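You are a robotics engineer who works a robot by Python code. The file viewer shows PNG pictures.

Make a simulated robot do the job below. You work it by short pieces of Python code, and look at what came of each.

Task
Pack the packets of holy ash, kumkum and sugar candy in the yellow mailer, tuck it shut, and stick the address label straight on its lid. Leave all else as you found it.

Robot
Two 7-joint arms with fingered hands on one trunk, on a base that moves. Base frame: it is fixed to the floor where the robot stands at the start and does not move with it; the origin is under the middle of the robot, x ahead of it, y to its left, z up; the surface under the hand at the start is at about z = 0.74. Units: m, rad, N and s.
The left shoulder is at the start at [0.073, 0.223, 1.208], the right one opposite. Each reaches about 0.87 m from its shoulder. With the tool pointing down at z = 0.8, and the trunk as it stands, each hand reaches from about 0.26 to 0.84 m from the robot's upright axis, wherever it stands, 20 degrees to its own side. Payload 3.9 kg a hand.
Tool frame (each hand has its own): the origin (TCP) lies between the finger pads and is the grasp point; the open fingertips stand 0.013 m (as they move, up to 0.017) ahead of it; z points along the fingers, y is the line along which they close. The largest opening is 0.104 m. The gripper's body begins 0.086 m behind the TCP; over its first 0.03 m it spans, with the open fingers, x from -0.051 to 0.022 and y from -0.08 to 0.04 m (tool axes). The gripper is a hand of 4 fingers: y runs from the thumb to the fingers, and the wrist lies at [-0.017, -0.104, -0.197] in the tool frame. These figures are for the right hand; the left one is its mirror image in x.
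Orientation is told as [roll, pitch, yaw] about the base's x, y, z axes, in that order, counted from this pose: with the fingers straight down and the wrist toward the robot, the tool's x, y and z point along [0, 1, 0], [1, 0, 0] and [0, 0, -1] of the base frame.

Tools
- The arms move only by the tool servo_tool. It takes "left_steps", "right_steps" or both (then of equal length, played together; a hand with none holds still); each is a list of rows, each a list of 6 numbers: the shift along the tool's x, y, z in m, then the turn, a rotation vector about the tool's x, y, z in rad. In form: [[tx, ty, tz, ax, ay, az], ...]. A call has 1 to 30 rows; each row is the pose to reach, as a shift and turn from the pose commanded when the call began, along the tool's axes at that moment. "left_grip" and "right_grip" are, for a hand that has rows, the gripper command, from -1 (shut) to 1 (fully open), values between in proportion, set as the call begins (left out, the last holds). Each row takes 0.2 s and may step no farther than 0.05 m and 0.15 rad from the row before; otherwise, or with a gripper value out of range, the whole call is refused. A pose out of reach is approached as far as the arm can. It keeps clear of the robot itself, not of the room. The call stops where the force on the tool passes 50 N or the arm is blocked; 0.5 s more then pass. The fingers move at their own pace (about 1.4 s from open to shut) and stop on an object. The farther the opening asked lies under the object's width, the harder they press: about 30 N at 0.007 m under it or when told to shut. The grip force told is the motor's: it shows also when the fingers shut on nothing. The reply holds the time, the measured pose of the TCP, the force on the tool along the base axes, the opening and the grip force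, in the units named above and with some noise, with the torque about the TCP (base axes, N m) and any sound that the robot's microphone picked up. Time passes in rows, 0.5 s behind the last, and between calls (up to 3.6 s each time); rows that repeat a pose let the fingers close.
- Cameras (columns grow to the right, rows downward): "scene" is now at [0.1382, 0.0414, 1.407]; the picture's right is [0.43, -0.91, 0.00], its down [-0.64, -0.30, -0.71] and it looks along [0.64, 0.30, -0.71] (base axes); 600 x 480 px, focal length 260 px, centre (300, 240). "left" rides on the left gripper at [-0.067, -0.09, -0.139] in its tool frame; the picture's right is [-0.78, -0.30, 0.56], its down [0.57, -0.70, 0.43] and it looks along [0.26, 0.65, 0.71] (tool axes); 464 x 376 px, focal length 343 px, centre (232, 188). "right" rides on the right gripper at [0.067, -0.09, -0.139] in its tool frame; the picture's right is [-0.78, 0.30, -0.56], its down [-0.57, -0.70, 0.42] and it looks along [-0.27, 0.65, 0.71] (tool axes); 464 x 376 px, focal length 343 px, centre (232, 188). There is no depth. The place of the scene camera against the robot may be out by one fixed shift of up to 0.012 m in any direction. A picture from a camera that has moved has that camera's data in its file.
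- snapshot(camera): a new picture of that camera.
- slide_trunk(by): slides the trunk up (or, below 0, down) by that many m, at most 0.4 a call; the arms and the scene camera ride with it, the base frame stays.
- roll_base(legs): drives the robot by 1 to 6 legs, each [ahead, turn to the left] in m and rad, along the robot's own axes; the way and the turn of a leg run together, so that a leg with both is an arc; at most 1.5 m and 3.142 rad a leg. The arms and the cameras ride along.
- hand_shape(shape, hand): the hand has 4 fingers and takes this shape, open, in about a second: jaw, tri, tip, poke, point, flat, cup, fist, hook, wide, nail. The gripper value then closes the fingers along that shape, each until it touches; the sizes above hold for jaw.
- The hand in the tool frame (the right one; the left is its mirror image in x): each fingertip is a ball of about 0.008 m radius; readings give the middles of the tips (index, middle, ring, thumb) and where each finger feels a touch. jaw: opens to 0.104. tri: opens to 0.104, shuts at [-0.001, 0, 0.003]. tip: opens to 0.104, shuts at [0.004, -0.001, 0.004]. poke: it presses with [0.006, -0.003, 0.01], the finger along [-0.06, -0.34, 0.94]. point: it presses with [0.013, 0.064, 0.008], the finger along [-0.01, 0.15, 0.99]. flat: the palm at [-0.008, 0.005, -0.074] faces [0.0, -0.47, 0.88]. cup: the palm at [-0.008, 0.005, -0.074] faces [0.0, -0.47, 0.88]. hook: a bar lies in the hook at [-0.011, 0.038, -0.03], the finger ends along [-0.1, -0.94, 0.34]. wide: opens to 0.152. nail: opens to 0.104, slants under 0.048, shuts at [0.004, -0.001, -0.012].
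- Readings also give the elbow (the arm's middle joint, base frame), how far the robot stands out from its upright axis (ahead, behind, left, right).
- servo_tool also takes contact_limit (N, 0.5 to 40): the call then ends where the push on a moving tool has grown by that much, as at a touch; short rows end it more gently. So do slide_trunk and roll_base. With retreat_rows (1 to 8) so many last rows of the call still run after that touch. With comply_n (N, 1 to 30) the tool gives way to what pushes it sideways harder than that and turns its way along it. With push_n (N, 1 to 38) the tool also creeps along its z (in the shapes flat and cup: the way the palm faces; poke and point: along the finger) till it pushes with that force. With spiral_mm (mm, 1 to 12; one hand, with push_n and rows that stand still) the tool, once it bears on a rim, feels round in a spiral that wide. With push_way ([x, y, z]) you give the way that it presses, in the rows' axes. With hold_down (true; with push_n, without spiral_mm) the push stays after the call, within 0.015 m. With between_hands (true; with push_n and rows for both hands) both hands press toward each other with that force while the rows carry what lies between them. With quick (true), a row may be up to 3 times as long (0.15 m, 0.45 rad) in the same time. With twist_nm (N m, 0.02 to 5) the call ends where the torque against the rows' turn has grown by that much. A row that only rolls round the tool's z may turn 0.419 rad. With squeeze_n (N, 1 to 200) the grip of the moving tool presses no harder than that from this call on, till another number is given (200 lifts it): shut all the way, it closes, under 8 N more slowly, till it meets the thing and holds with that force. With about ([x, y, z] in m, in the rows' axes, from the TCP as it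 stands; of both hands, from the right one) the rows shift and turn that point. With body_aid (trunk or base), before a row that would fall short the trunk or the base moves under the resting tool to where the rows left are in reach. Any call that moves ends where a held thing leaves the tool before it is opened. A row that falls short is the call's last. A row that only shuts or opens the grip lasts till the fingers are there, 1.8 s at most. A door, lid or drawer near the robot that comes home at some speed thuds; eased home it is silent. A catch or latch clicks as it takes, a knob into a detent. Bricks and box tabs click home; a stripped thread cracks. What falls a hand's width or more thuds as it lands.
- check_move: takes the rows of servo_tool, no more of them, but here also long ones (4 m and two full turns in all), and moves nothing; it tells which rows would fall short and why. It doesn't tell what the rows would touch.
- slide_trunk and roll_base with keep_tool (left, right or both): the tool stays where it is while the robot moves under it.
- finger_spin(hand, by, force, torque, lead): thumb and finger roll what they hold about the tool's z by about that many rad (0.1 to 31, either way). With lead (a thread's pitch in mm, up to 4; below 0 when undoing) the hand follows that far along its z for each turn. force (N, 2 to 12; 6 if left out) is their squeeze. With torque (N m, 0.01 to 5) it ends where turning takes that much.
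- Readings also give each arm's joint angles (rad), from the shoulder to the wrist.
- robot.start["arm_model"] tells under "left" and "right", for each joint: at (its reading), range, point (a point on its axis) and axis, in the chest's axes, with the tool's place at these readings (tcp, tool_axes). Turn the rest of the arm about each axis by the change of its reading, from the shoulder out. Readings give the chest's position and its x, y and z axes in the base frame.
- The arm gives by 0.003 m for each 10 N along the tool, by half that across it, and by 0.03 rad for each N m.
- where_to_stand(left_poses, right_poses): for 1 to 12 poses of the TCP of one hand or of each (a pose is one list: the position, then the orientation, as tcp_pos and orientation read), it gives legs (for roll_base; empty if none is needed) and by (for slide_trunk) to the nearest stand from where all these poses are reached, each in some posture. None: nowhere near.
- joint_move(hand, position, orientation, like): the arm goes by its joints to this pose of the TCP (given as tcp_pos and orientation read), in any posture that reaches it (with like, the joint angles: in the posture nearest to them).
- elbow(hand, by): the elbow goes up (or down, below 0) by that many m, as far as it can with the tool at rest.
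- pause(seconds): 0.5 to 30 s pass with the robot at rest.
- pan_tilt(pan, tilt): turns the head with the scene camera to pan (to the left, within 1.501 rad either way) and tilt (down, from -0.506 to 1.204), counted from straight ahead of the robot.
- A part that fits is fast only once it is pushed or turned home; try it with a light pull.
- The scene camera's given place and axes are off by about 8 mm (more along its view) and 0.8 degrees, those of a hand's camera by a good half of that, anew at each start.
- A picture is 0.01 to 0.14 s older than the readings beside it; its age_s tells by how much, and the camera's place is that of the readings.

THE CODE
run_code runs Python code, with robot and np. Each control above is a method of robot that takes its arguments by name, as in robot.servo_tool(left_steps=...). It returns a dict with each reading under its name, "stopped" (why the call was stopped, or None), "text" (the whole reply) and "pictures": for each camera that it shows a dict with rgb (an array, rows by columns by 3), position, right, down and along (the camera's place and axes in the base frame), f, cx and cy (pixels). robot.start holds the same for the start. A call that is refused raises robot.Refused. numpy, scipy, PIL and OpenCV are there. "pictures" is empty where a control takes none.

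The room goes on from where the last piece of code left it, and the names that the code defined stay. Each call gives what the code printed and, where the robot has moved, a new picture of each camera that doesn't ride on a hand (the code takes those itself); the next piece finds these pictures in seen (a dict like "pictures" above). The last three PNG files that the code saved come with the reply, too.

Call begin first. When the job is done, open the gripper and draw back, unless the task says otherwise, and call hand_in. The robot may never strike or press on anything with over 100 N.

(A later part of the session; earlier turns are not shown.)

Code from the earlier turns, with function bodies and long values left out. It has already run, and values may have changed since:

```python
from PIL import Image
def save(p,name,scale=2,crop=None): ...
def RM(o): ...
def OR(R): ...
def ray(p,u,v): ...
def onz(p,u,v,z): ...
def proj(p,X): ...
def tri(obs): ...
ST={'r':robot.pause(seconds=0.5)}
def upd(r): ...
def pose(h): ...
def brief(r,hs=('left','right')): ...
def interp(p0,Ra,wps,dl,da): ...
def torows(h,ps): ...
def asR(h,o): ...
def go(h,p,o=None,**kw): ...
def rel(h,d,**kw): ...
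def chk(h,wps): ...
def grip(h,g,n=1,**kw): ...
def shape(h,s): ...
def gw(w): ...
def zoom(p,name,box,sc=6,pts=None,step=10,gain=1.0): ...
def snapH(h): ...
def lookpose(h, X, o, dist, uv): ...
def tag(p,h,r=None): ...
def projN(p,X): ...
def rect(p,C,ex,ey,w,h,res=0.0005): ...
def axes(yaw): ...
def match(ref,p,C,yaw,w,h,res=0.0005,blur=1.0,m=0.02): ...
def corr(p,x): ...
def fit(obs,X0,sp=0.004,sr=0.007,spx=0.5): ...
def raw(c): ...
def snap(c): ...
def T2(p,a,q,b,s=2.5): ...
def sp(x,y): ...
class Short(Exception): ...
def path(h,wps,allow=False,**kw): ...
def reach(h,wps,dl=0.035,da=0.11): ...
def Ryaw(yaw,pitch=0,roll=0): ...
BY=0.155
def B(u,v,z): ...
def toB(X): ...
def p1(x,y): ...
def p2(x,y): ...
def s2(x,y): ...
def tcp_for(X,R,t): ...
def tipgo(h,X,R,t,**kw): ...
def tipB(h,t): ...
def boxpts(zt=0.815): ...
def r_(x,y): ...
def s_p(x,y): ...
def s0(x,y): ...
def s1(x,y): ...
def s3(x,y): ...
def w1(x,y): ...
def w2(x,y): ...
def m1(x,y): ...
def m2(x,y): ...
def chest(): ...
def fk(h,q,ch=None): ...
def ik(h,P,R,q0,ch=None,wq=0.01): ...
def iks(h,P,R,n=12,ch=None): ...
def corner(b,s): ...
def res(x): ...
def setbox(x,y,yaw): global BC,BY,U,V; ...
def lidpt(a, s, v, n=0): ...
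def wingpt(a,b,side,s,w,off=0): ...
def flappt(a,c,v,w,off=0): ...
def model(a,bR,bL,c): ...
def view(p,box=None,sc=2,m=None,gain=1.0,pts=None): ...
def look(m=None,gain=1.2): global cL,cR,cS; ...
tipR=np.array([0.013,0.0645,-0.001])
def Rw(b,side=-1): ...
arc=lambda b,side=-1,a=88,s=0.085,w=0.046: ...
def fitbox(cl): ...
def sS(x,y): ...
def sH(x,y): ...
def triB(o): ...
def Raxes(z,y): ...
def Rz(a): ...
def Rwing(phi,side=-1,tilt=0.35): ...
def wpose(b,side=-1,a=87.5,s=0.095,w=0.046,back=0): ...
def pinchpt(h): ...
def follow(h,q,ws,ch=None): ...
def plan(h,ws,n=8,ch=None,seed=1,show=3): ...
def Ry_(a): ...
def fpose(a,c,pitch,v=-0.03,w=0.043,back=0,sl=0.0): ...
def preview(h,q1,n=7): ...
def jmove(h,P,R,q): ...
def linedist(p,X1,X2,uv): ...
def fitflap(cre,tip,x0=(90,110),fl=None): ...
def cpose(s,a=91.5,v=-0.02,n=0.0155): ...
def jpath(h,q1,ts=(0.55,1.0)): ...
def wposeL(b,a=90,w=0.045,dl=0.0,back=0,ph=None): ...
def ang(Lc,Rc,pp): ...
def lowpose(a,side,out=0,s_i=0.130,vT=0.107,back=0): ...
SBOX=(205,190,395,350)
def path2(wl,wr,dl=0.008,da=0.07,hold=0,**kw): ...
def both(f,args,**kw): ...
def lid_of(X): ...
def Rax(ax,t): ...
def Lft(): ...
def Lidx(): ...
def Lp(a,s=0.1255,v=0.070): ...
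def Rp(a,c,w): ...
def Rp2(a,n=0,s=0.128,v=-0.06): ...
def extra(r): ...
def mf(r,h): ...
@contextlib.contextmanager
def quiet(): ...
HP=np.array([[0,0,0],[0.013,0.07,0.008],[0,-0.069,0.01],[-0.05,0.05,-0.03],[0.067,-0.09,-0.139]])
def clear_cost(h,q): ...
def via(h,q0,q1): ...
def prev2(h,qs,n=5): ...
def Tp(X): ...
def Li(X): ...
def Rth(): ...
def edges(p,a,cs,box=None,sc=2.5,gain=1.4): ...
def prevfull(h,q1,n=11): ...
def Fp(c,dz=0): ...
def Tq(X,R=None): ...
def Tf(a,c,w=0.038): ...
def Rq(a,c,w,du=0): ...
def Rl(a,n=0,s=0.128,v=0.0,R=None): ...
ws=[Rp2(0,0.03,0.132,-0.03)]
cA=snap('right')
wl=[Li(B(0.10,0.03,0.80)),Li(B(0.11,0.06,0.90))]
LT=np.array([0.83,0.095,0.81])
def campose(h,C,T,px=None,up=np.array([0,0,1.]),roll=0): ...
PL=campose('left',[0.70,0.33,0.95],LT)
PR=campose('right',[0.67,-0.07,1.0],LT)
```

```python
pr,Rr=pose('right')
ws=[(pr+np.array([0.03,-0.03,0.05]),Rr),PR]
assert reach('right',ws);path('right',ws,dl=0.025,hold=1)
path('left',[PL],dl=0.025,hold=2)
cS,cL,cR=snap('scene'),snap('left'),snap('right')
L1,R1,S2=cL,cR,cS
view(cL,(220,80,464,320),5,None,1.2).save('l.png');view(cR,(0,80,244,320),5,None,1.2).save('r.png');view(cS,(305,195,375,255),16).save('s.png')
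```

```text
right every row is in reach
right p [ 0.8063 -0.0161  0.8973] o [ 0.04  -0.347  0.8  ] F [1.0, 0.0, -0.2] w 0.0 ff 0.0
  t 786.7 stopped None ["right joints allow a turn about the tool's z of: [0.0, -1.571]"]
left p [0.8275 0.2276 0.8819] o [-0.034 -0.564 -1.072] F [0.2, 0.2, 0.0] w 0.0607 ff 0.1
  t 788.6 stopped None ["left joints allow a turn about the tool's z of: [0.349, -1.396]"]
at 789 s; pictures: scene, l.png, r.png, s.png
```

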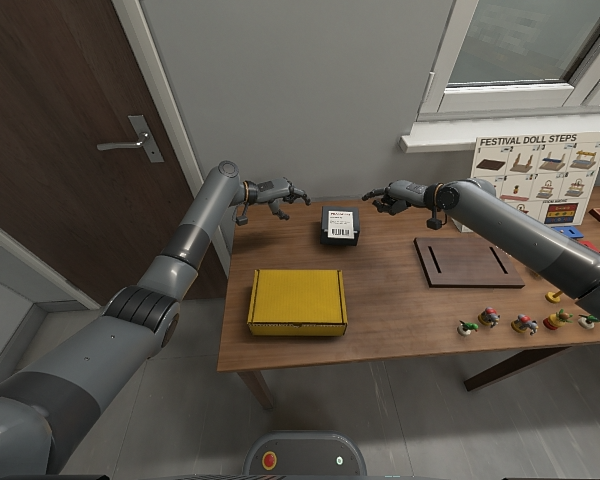

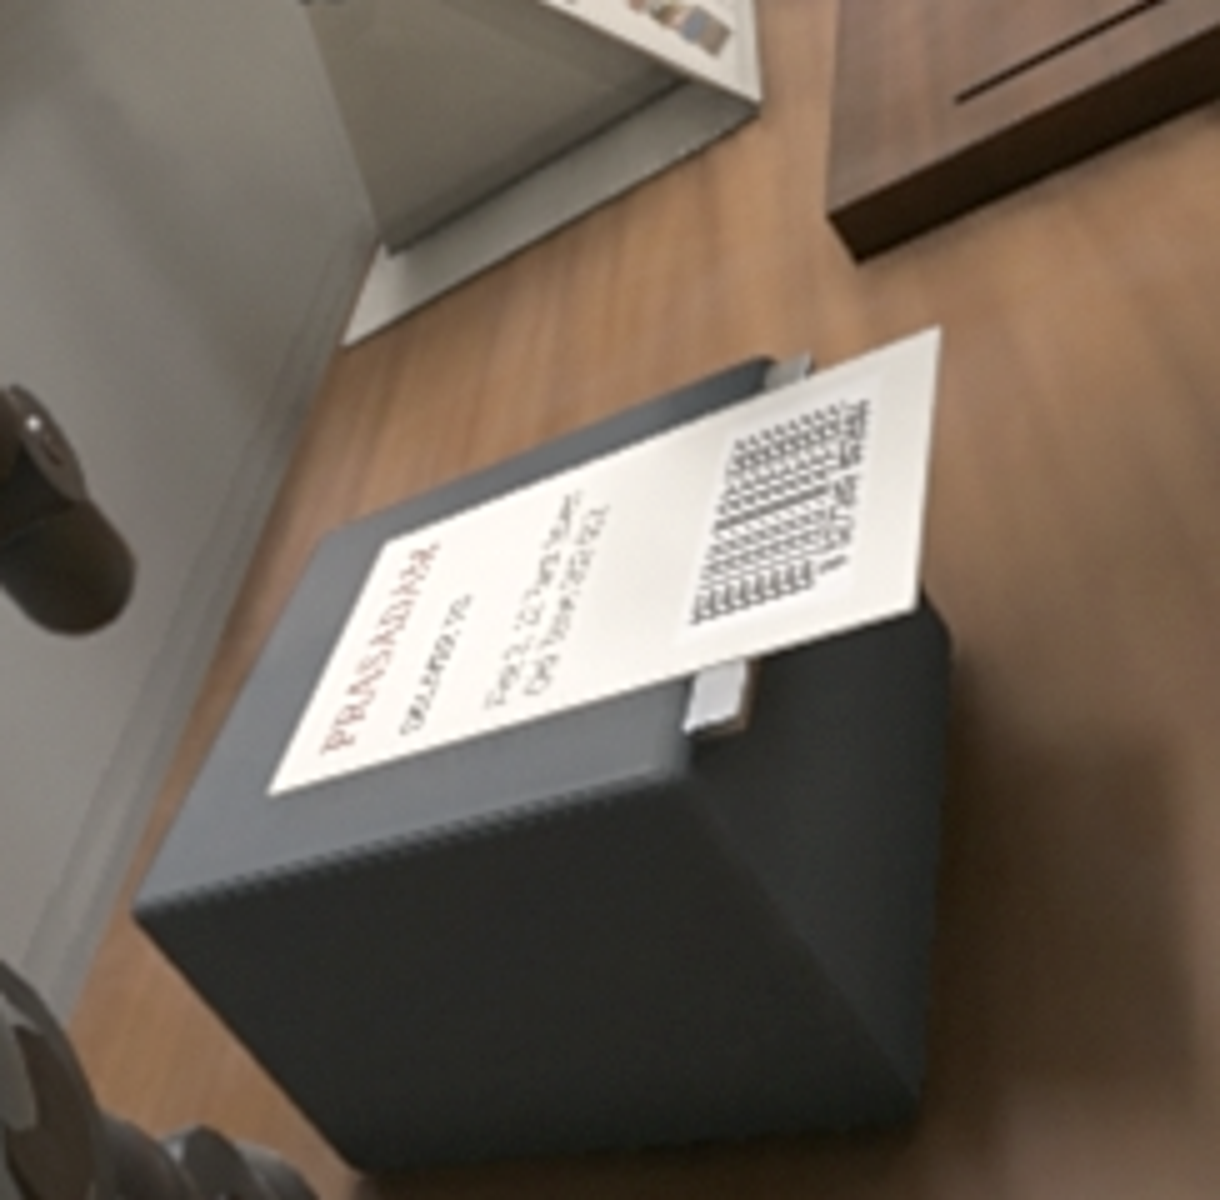

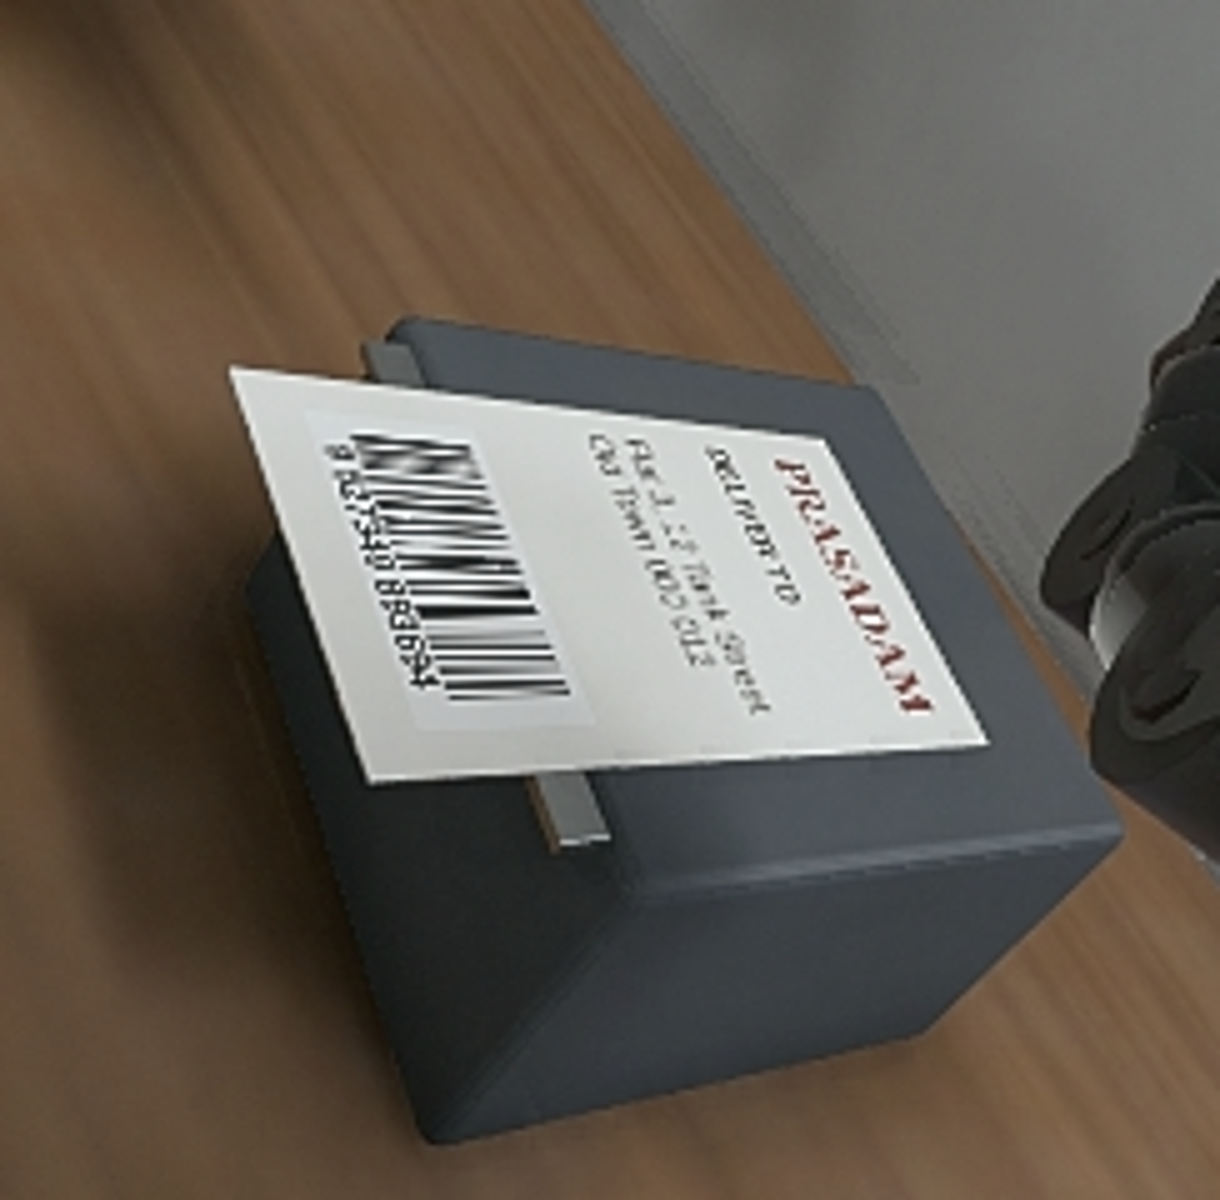

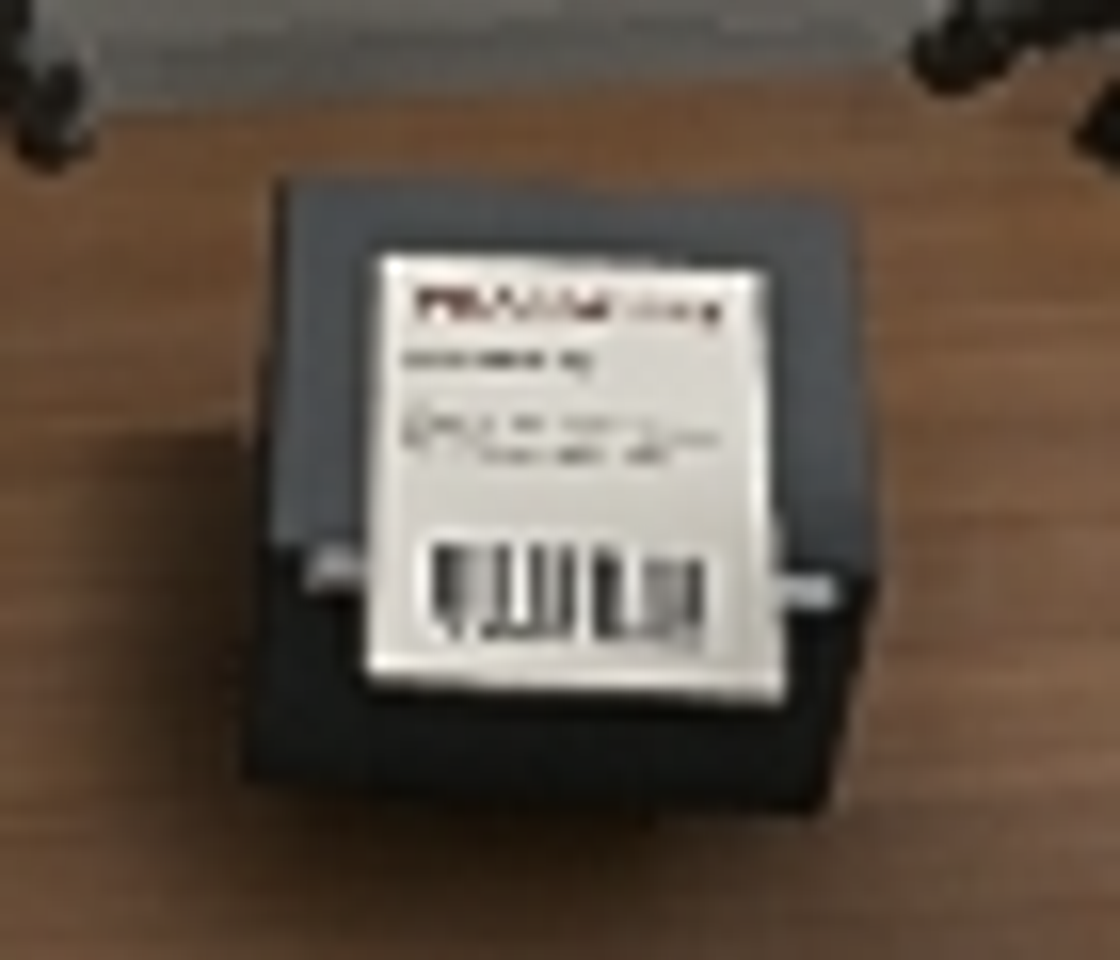

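```python
fl=lambda x,y:(L1,220+x/5,80+y/5);fr=lambda x,y:(R1,x/5,80+y/5);fs=lambda x,y:(S2,305+x/16,195+y/16)
pts={'FL':[fl(916,608),fr(230,367),fs(366,680)],'FR':[fl(940,326),fr(368,782),fs(786,703)],'BL':[fl(270,795),fr(826,439),fs(376,254)],'BR':[fl(386,543),fr(989,743),fs(763,270)],
'barFL':[fl(740,722),fr(365,345)],'barFR':[fl(810,354),fr(560,843)],'barBL':[fl(686,731),fr(408,345)],'barBR':[fl(770,366),fr(610,835)],
'topFL':[fl(686,775),fr(403,320)],'topFR':[fl(765,357),fr(632,893)],'topBL':[fl(135,910),fr(870,388)],'topBR':[fl(325,535),fr(1124,830)]}
LP={}
for k,v in pts.items():
    o=tri(v);print(k,o);LP[k]=np.array(o[0] if isinstance(o,tuple) else o)
print(onz(*fr(430,1143),0.74),onz(*fl(918,1115),0.74),onz(*fl(360,1178),0.74))
```

```text
FL (array([0.7801, 0.1325, 0.815 ]), [array([-2.3, -0.1]), array([-1.4, -0.1]), array([0.1, 0.2])])
FR (array([0.7806, 0.0548, 0.815 ]), [array([-1. , -0.6]), array([-0.2,  0.5]), array([-0.2,  0.2])])
BL (array([0.8951, 0.1326, 0.8162]), [array([-2.8, -0.5]), array([-0.6, -0.1]), array([0.2, 0.6])])
BR (array([0.8953, 0.055 , 0.8166]), [array([-1.7, -0.9]), array([0.8, 0.3]), array([-0.3,  0.7])])
barFL (array([0.8045, 0.1438, 0.8129]), [array([-1.8, -0.4]), array([-1.5,  0.4])])
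barFR (array([0.8046, 0.0439, 0.8136]), [array([-0.7, -0.1]), array([-0.9,  0.3])])
barBL (array([0.8118, 0.1443, 0.814 ]), [array([-1.5, -0.4]), array([-1.2,  0.4])])
barBR (array([0.8119, 0.0439, 0.8145]), [array([-0.9, -0.2]), array([-1.1,  0.4])])
topFL (array([0.8125, 0.1514, 0.8127]), [array([-3.1, -0.8]), array([-2.5,  0.7])])
topFR (array([0.8143, 0.0357, 0.8123]), [array([-0., -0.]), array([-0., -0.])])
topBL (array([0.9185, 0.1525, 0.8138]), [array([-1.3, -0.6]), array([-1. ,  0.6])])
topBR (array([0.92  , 0.0357, 0.8136]), [array([-0.5, -0.2]), array([-0.5,  0.3])])
[0.8158 0.0362 0.74  ] [0.813  0.1511 0.74  ] [0.9185 0.1533 0.74  ]
at 789 s; pictures: none, as the robot has not moved
```

```python
LY=0.0937;LX0=0.7803;LZ=0.8152
for yw,pt in ((0.0,-0.78),(0.3,-0.85),(0.6,-1.0)):
    Rk=Ryaw(yw,pt,0)
    ws=[(np.array([0.74,0.04,0.90]),Rk),(np.array([0.755,LY,0.835]),Rk),(np.array([0.79,LY,0.815]),Rk)]
    print(yw,pt,reach('right',ws))
print(ST['r']['right_joint angles'])
Rk=Ryaw(0,-0.78,0);Rk2=Ryaw(BY,-0.8,0)
o=plan('right',[(np.array([0.755,LY,0.835]),Rk),(np.array([0.79,LY,0.815]),Rk),(np.array([0.77,LY,0.92]),Rk),(B(-0.03,0,0.92),Rk2),(B(-0.045,0,0.835),Rk2),(B(-0.10,0,0.84),Rk2)],n=6)
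```

```text
right every row is in reach
0.0 -0.78 True
right every row is in reach
0.3 -0.85 True
right every row is in reach
0.6 -1.0 True
[0.59, 1.044, -0.684, 1.62, 1.527, -0.571, -0.382]
  seed 1 margin 0.51 jump 0.40 [ 0.2   0.45 -0.79  1.5  -1.12 -0.8   1.75] [-0.09  0.46 -1.3   1.85 -1.45 -1.29  1.73] elb [-0.31 -0.34  0.94] [-0.41 -0.34  0.93]
  seed 6 margin 0.51 jump 0.42 [ 0.14  0.36 -0.68  1.49 -1.2  -0.72  1.7 ] [-0.16  0.43 -1.24  1.85 -1.51 -1.21  1.72] elb [-0.33 -0.32  0.93] [-0.43 -0.34  0.93]
  seed 4 margin 0.50 jump 0.39 [ 0.26  0.52 -0.88  1.51 -1.06 -0.87  1.8 ] [-0.02  0.48 -1.36  1.86 -1.4  -1.35  1.74] elb [-0.29 -0.36  0.96] [-0.39 -0.35  0.93]
at 789 s; pictures: scene
```

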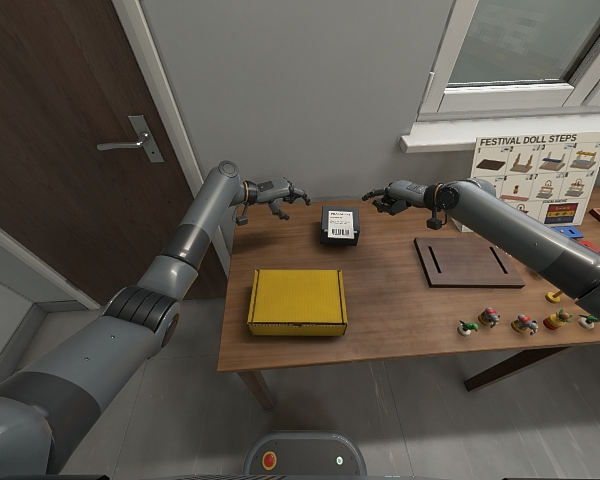

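```python
Rk=Ryaw(0,-0.80,0)
ws=[(np.array([0.735,0.04,0.90]),Rk)]
assert reach('right',ws);path('right',ws,dl=0.025)
shape('right','tip')
grip('right',gw(0.03),1,squeeze_n=6)
print(ST['r']['right_fingertips'],ST['r']['right_joint angles'])
for C in ([0.73,0.38,0.87],[0.70,0.38,0.88],[0.70,0.38,0.90]):
    PL=campose('left',C,[0.80,LY,0.815],px=(360,200))
    m=np.array([-1,1,1]);ok=reach('left',[PL])
    print(np.round(PL[0],3),np.round(OR(PL[1]),2),[np.round(PL[0]+PL[1]@(x*m),3) for x in list(HP[1:4])+[np.array([-0.017,-0.104,-0.197])]])
    if ok: break
```

```text
right every row is in reach
right p [0.7349 0.0408 0.9002] o [ 0.008 -0.803 -0.012] F [0.0, -0.2, -0.6] w 0.0 ff 0.0
  t 790.9 stopped None ["right joints allow a turn about the tool's z of: [0.0, -2.269]"]
right tip [[0.0121, 0.0583, 0.004], [-0.0104, -0.0036, -0.0465], [-0.0296, -0.0077, -0.0536], [0.0017, -0.0549, 0.0024]] 0.0976
right p [0.736  0.0403 0.9009] o [ 0.007 -0.803 -0.009] F [1.4, -0.7, 0.0] w 0.0291 ff 0.1
  t 793.7 stopped None ["right joints allow a turn about the tool's z of: [0.0, -2.269]"]
[[0.0094, 0.0212, 0.0036], [-0.011, -0.0026, -0.0455], [-0.0301, -0.0066, -0.0536], [0.0003, -0.0241, 0.0029]] [-0.185, -0.175, -0.229, 1.789, -1.009, -0.291, 0.815]
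left left hand would fall short: row 2 (row 2: the arm is stretched; short by 0.016 m and 0.209 rad; the last pose is in reach with the trunk moved by -0.15 m; with body_aid the robot looks for a place from which the rows are in reach)
[0.835 0.237 0.852] [ 0.01 -0.88 -1.33] [array([0.834, 0.184, 0.901]), array([0.826, 0.272, 0.792]), array([0.885, 0.24 , 0.91 ]), array([0.798, 0.452, 0.896])]
left left hand would fall short: row 2 (row 2: the arm is stretched; short by 0.004 m and 0.035 rad; the last pose is in reach with the trunk moved by -0.15 m; with body_aid the robot looks for a place from which the rows are in reach)
[0.818 0.248 0.857] [ 0.01 -0.86 -1.23] [array([0.823, 0.195, 0.905]), array([0.806, 0.283, 0.799]), array([0.868, 0.255, 0.915]), array([0.761, 0.458, 0.908])]
left every row is in reach
[0.818 0.25  0.867] [ 0.01 -0.79 -1.23] [array([0.823, 0.194, 0.911]), array([0.804, 0.288, 0.811]), array([0.869, 0.253, 0.924]), array([0.762, 0.456, 0.931])]
at 794 s; pictures: scene
```

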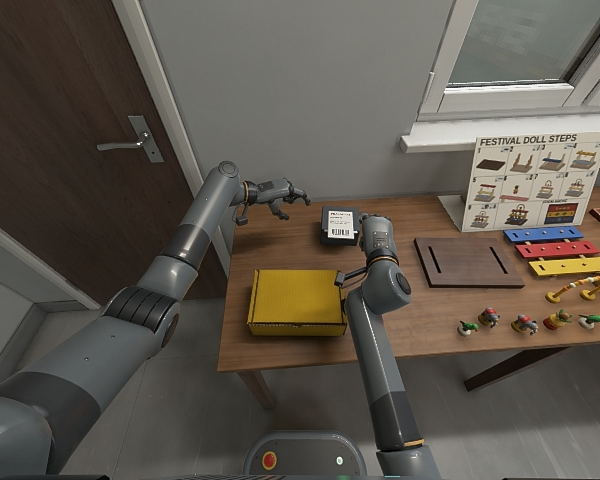

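```python
path('left',[PL],dl=0.02)
def Tk(X,R=None):
    R=Rk if R is None else R; return (tcp_for(X,R,ST['r']['right_fingertips'][3]),R)
ws=[Tk([0.73,LY,0.85]),Tk([0.75,LY,0.802]),Tk([0.789,LY,0.801])]
assert reach('right',ws)
path('right',ws[:1],dl=0.02);path('right',ws[1:],dl=0.008,hold=1,contact_limit=4)
print(Rth(),ST['r']['right_elbow'],ST['r']['right_joint angles'])
def lk(pts=None,lb=(200,60,464,330),rb=(0,60,330,376)):
    global cS,cL,cR
    cS,cL,cR=snap('scene'),snap('left'),snap('right')
    view(cL,lb,4.2,None,1.3,pts).save('l.png');view(cR,rb,3.3,None,1.3,pts).save('r.png');view(cS,SBOX,6,None,1.2,pts).save('s.png')
lk([LP[k] for k in('FL','FR','BL','BR')])
```

```text
left p [0.818  0.2484 0.868 ] o [ 0.009 -0.799 -1.235] F [-0.1, 0.2, 0.2] w 0.0607 ff 0.0
  t 794.7 stopped None ["left joints allow a turn about the tool's z of: [0.0, -1.92]"]
right every row is in reach
right p [0.7446 0.0927 0.8683] o [-0.007 -0.796  0.005] F [-1.2, 0.1, 0.1] w 0.0294 ff 0.1
  t 796.6 stopped None ["right joints allow a turn about the tool's z of: [0.698, -2.443]"]
right p [0.8029 0.0944 0.8224] o [-0.001 -0.798  0.   ] F [-0.9, 0.3, 0.4] w 0.0295 ff 0.1
  t 800.5 stopped None ["right joints allow a turn about the tool's z of: [0.698, -6.283]", 'the right forearm leant on something, up to 42 N']
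[0.7882 0.0947 0.8031] [0.3003, -0.1026, 0.9322] [0.208, 0.216, -0.515, 1.26, -1.41, -0.553, 1.81]
at 801 s; pictures: scene, l.png, r.png, s.png
```

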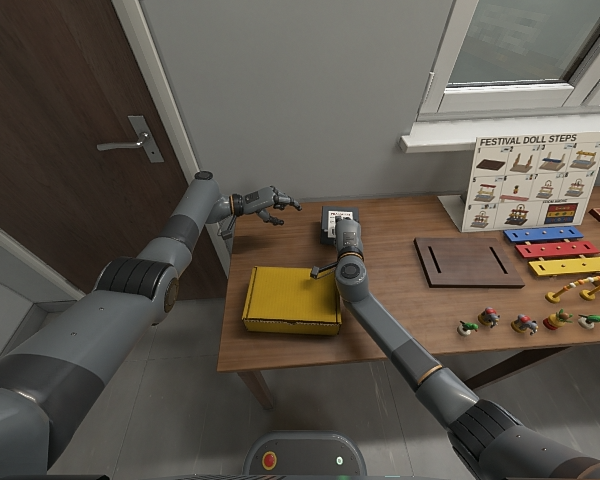

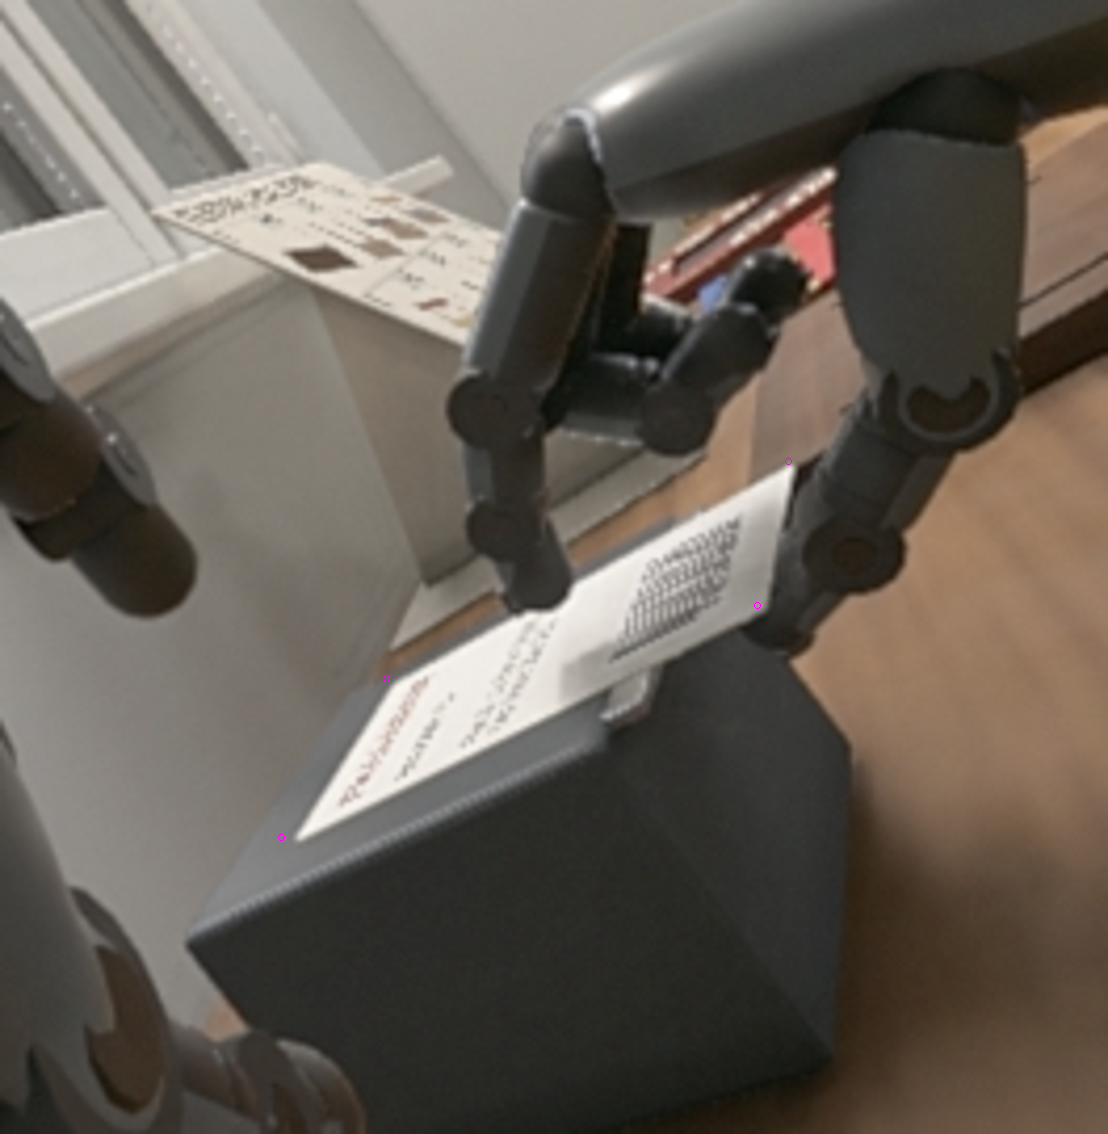

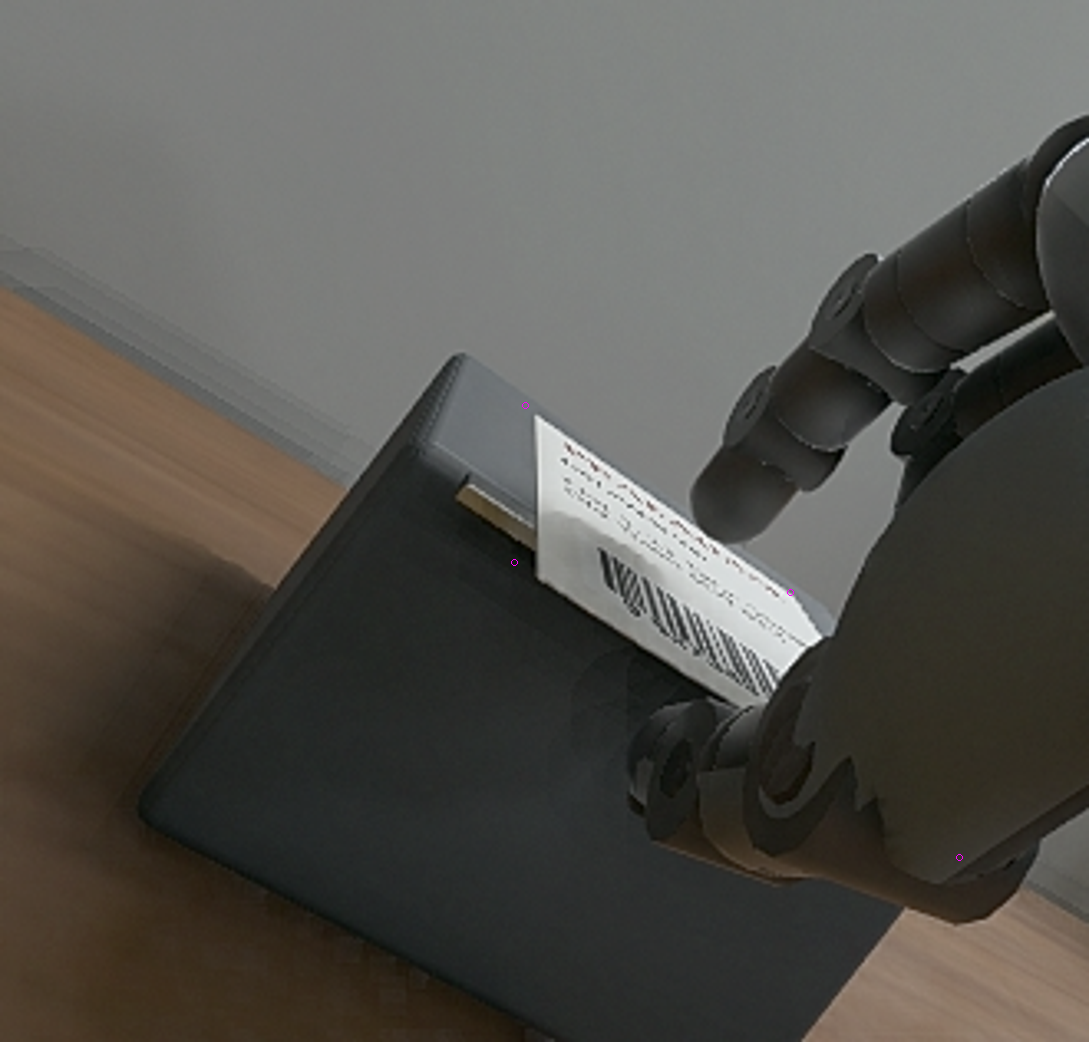

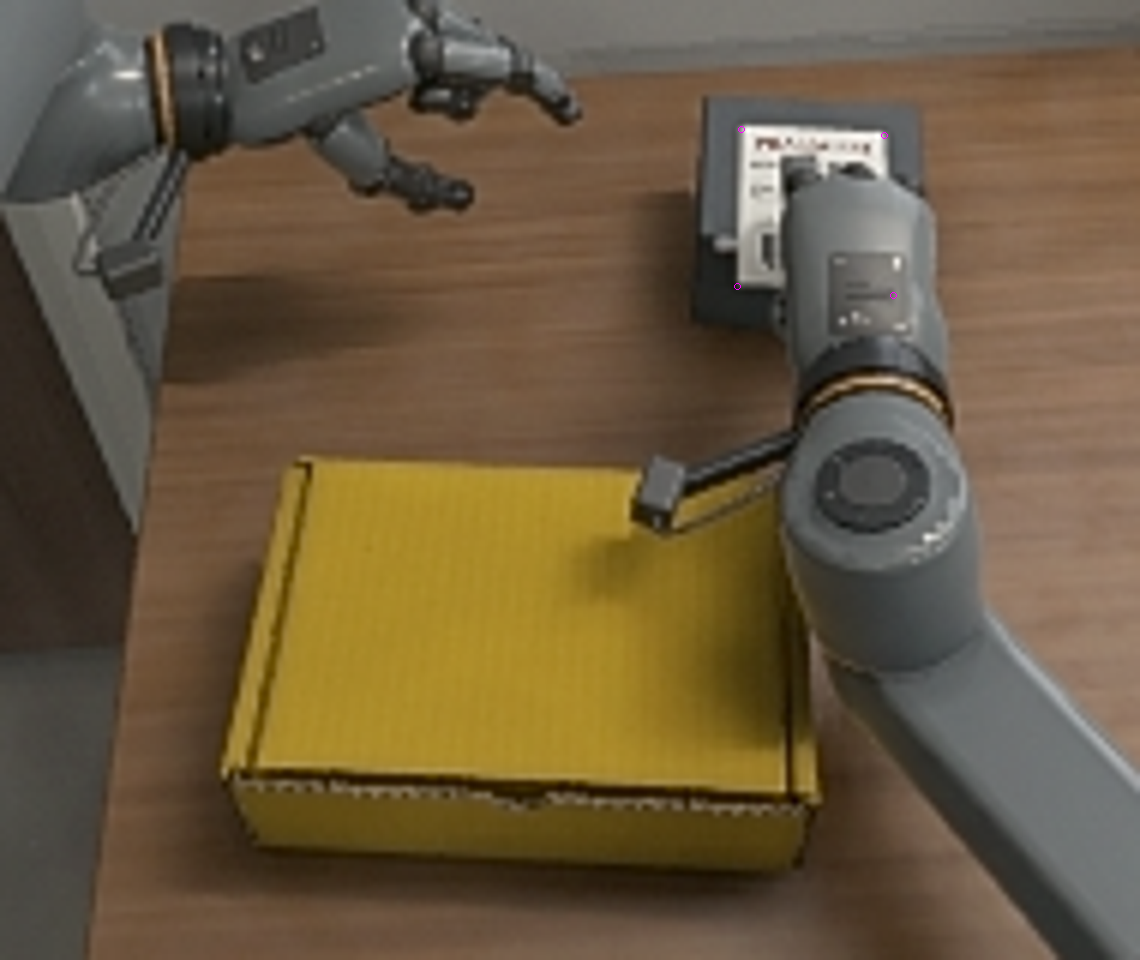

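```python
r=robot.pause(seconds=0.5); upd(r) if 'upd' in globals() else None
print(r['text'])
lk([])
```

```text
t: 801.0
left_tcp_pos: [0.8175, 0.2485, 0.8676]
left_orientation: [0.006, -0.799, -1.233]
left_contact_force: [-0.5, 1.1, -0.2]
left_mean force: [-0.14, -0.08, 0.25]
left_torque: [0.05, -0.01, -0.01]
left_grip_width: 0.0607
left_finger_force: 0.0
left_shape: tip
left_fingertips: [[-0.01, 0.0371, 0.0042], [0.0109, -0.0035, -0.0461], [0.0306, -0.0068, -0.0543], [0.0003, -0.039, 0.0032]]
left_joint angles: [0.92, 0.218, 0.044, 0.538, 1.691, -1.283, -1.665]
left_elbow: [0.4359, 0.4212, 1.0627]
right_tcp_pos: [0.8027, 0.0946, 0.8227]
right_orientation: [0.001, -0.798, 0.0]
right_contact_force: [-0.9, 0.4, -0.2]
right_mean force: [-0.14, 0.21, 0.25]
right_torque: [0.0, -0.02, -0.02]
right_grip_width: 0.0295
right_finger_force: 0.1
right_shape: tip
right_fingertips: [[0.0084, 0.0224, 0.0045], [-0.011, -0.0026, -0.0455], [-0.0301, -0.0066, -0.0536], [0.0003, -0.0241, 0.0029]]
right_joint angles: [0.208, 0.218, -0.515, 1.262, -1.41, -0.555, 1.81]
right_elbow: [0.3003, -0.1026, 0.9322]
trunk travel left (down, up): [-0.657, 0.283]
robot x, y, heading: [0.124, 0.1531, 0.085]
stands out: [0.743, 0.243, 0.3, 0.343]
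chest position: [0.1225, 0.1506, 1.2048]
chest axes: [[0.9968, 0.0798, -0.0002], [-0.0798, 0.9968, 0.0], [0.0002, 0.0, 1.0]]
head pan, tilt: [-0.002, 0.85]
at 801 s; pictures: scene, l.png, r.png, s.png
```

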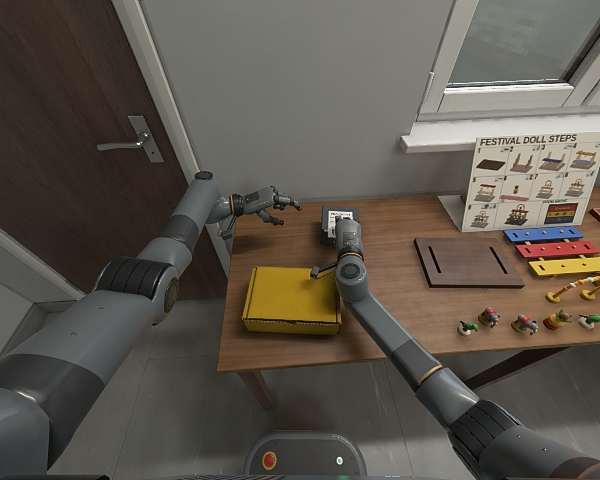

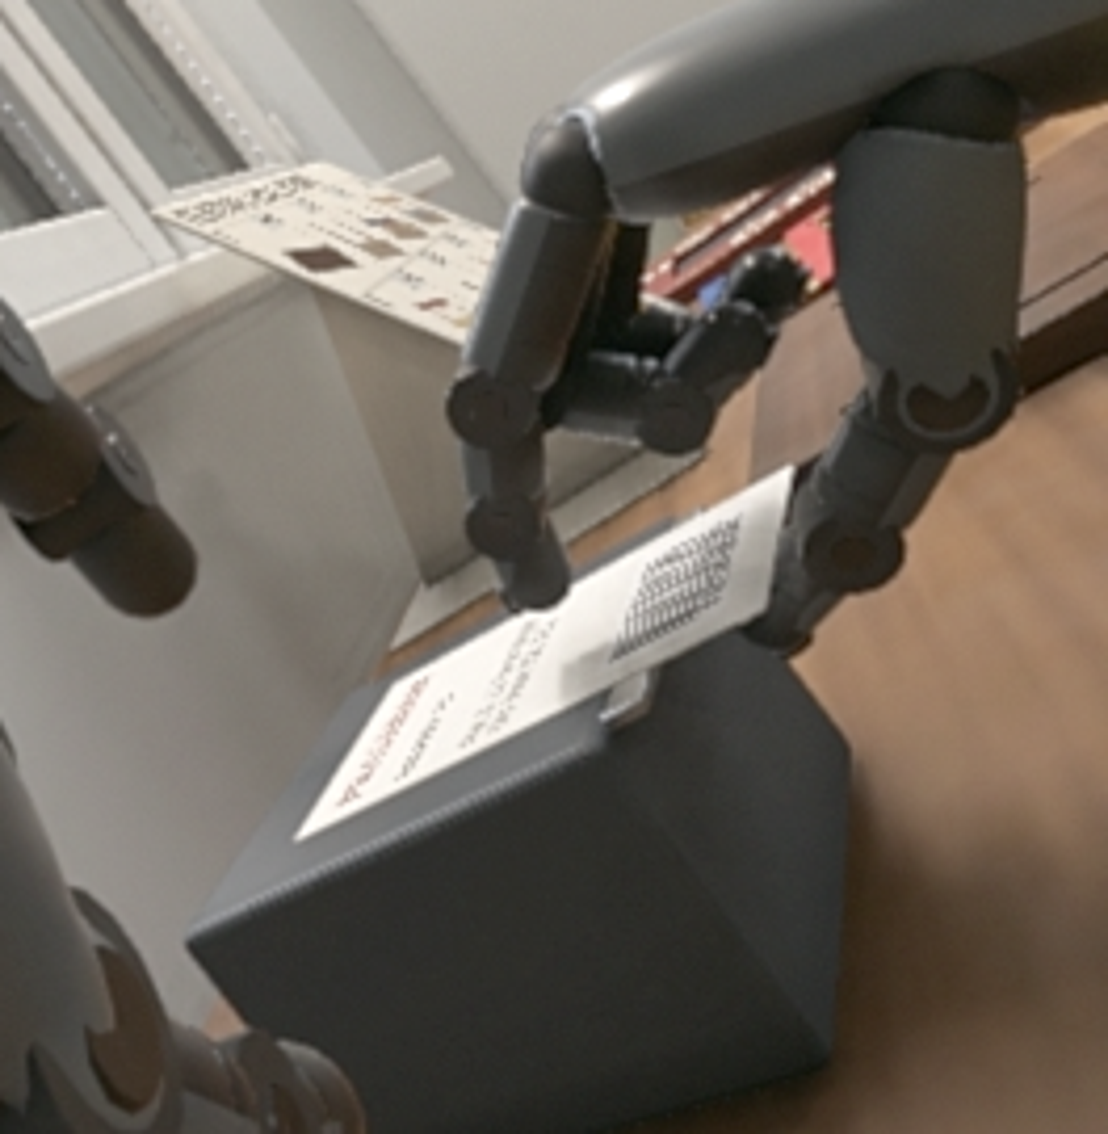

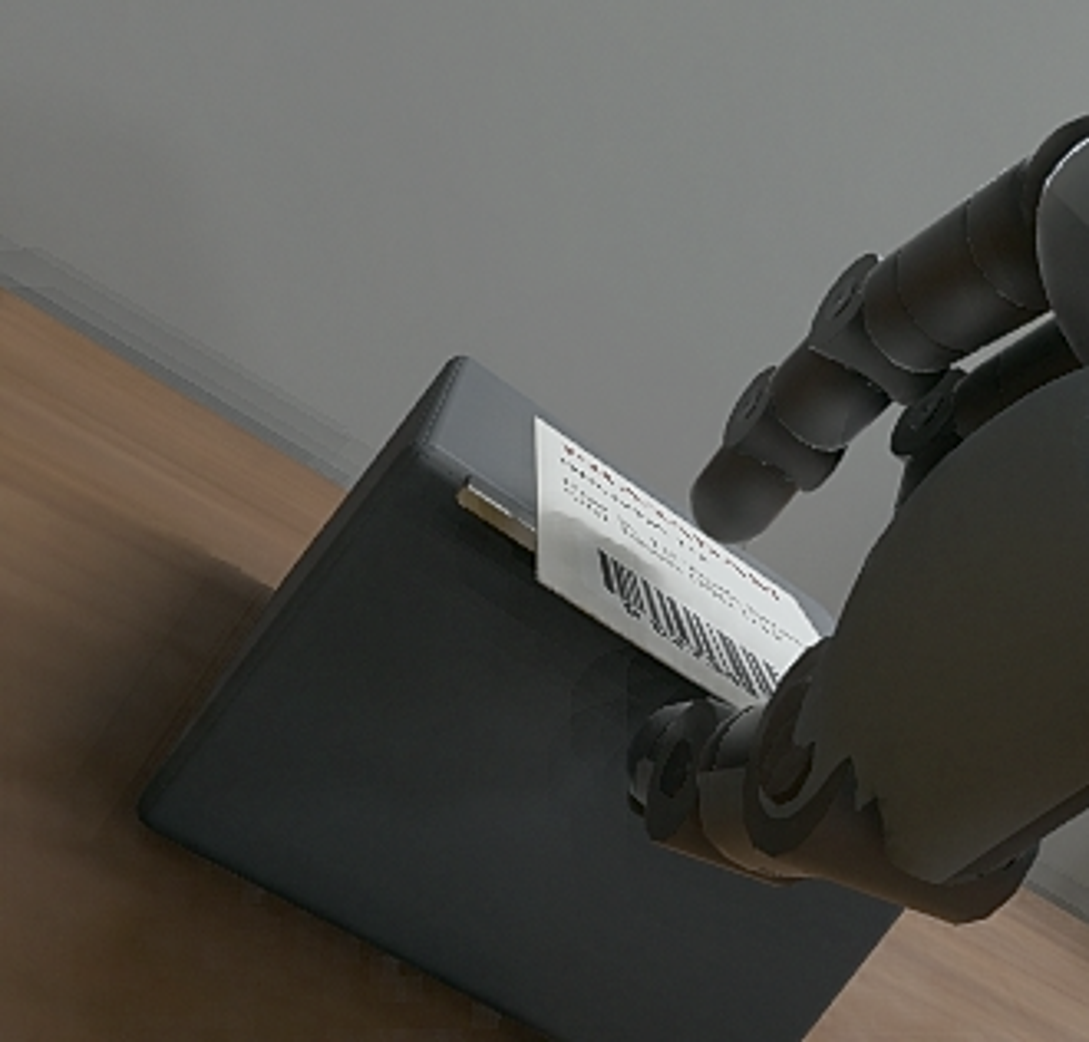

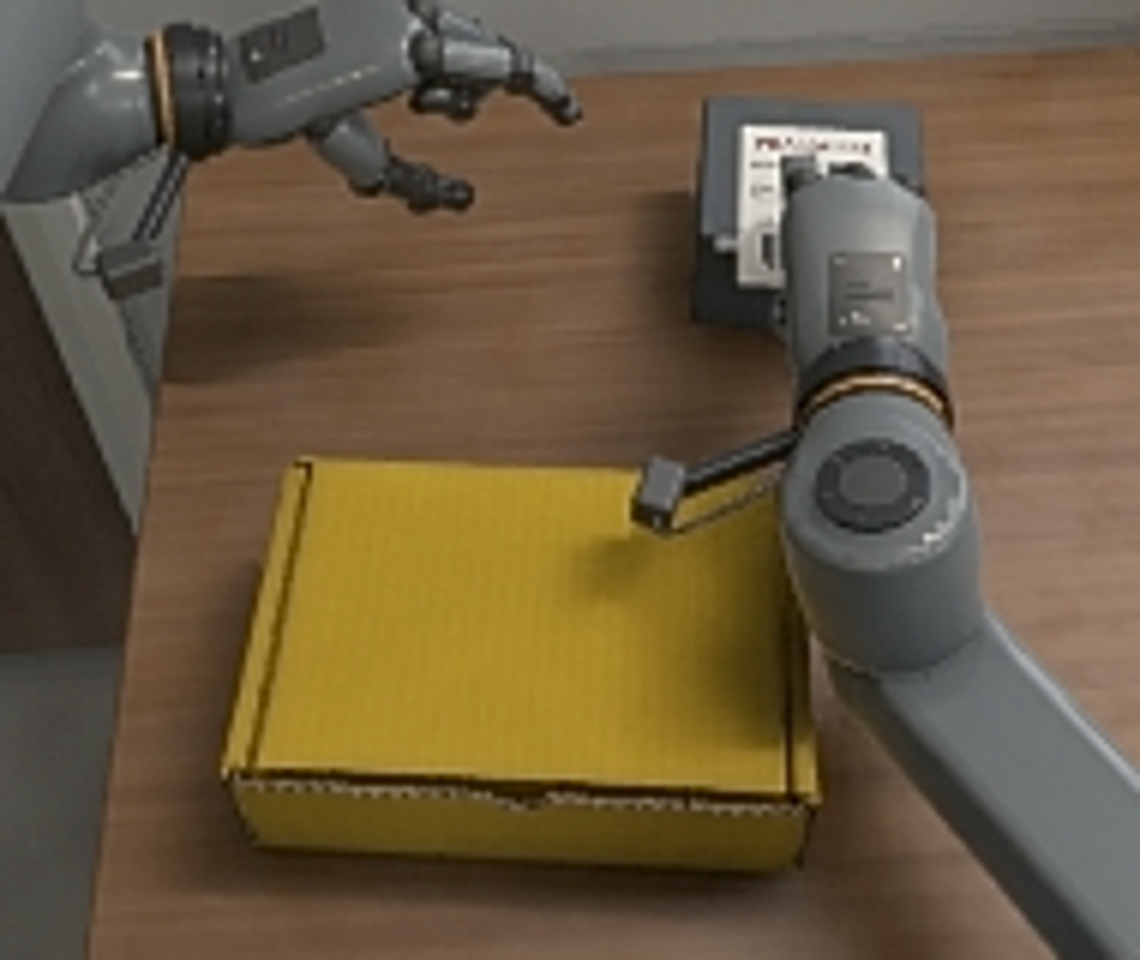

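```python
th=Rth();print(th)
ims=[]
for dz in (0.004,0.008):
    with quiet():
        r=path('right',[Tk(th+np.array([0,0,dz]))],dl=0.002,hold=2)
    print(dz,Rth(),mf(r,'right'),extra(r))
    c=snap('left');ims.append(view(c,(260,120,440,290),5,None,1.3))
W=Image.new('RGB',(ims[0].width*2,ims[0].height))
for i,m_ in enumerate(ims):W.paste(m_,(i*ims[0].width,0))
W.save('l.png')
cR=snap('right');view(cR,(60,140,300,340),4.5,None,1.3).save('r.png')
```

```text
[0.788  0.0949 0.8034]
0.004 [0.7879 0.0943 0.8062] [0.46, -0.16, -0.05] []
0.008 [0.7894 0.0946 0.8113] [-0.28, -0.23, -0.4] []
at 803 s; pictures: scene, l.png, r.png
```

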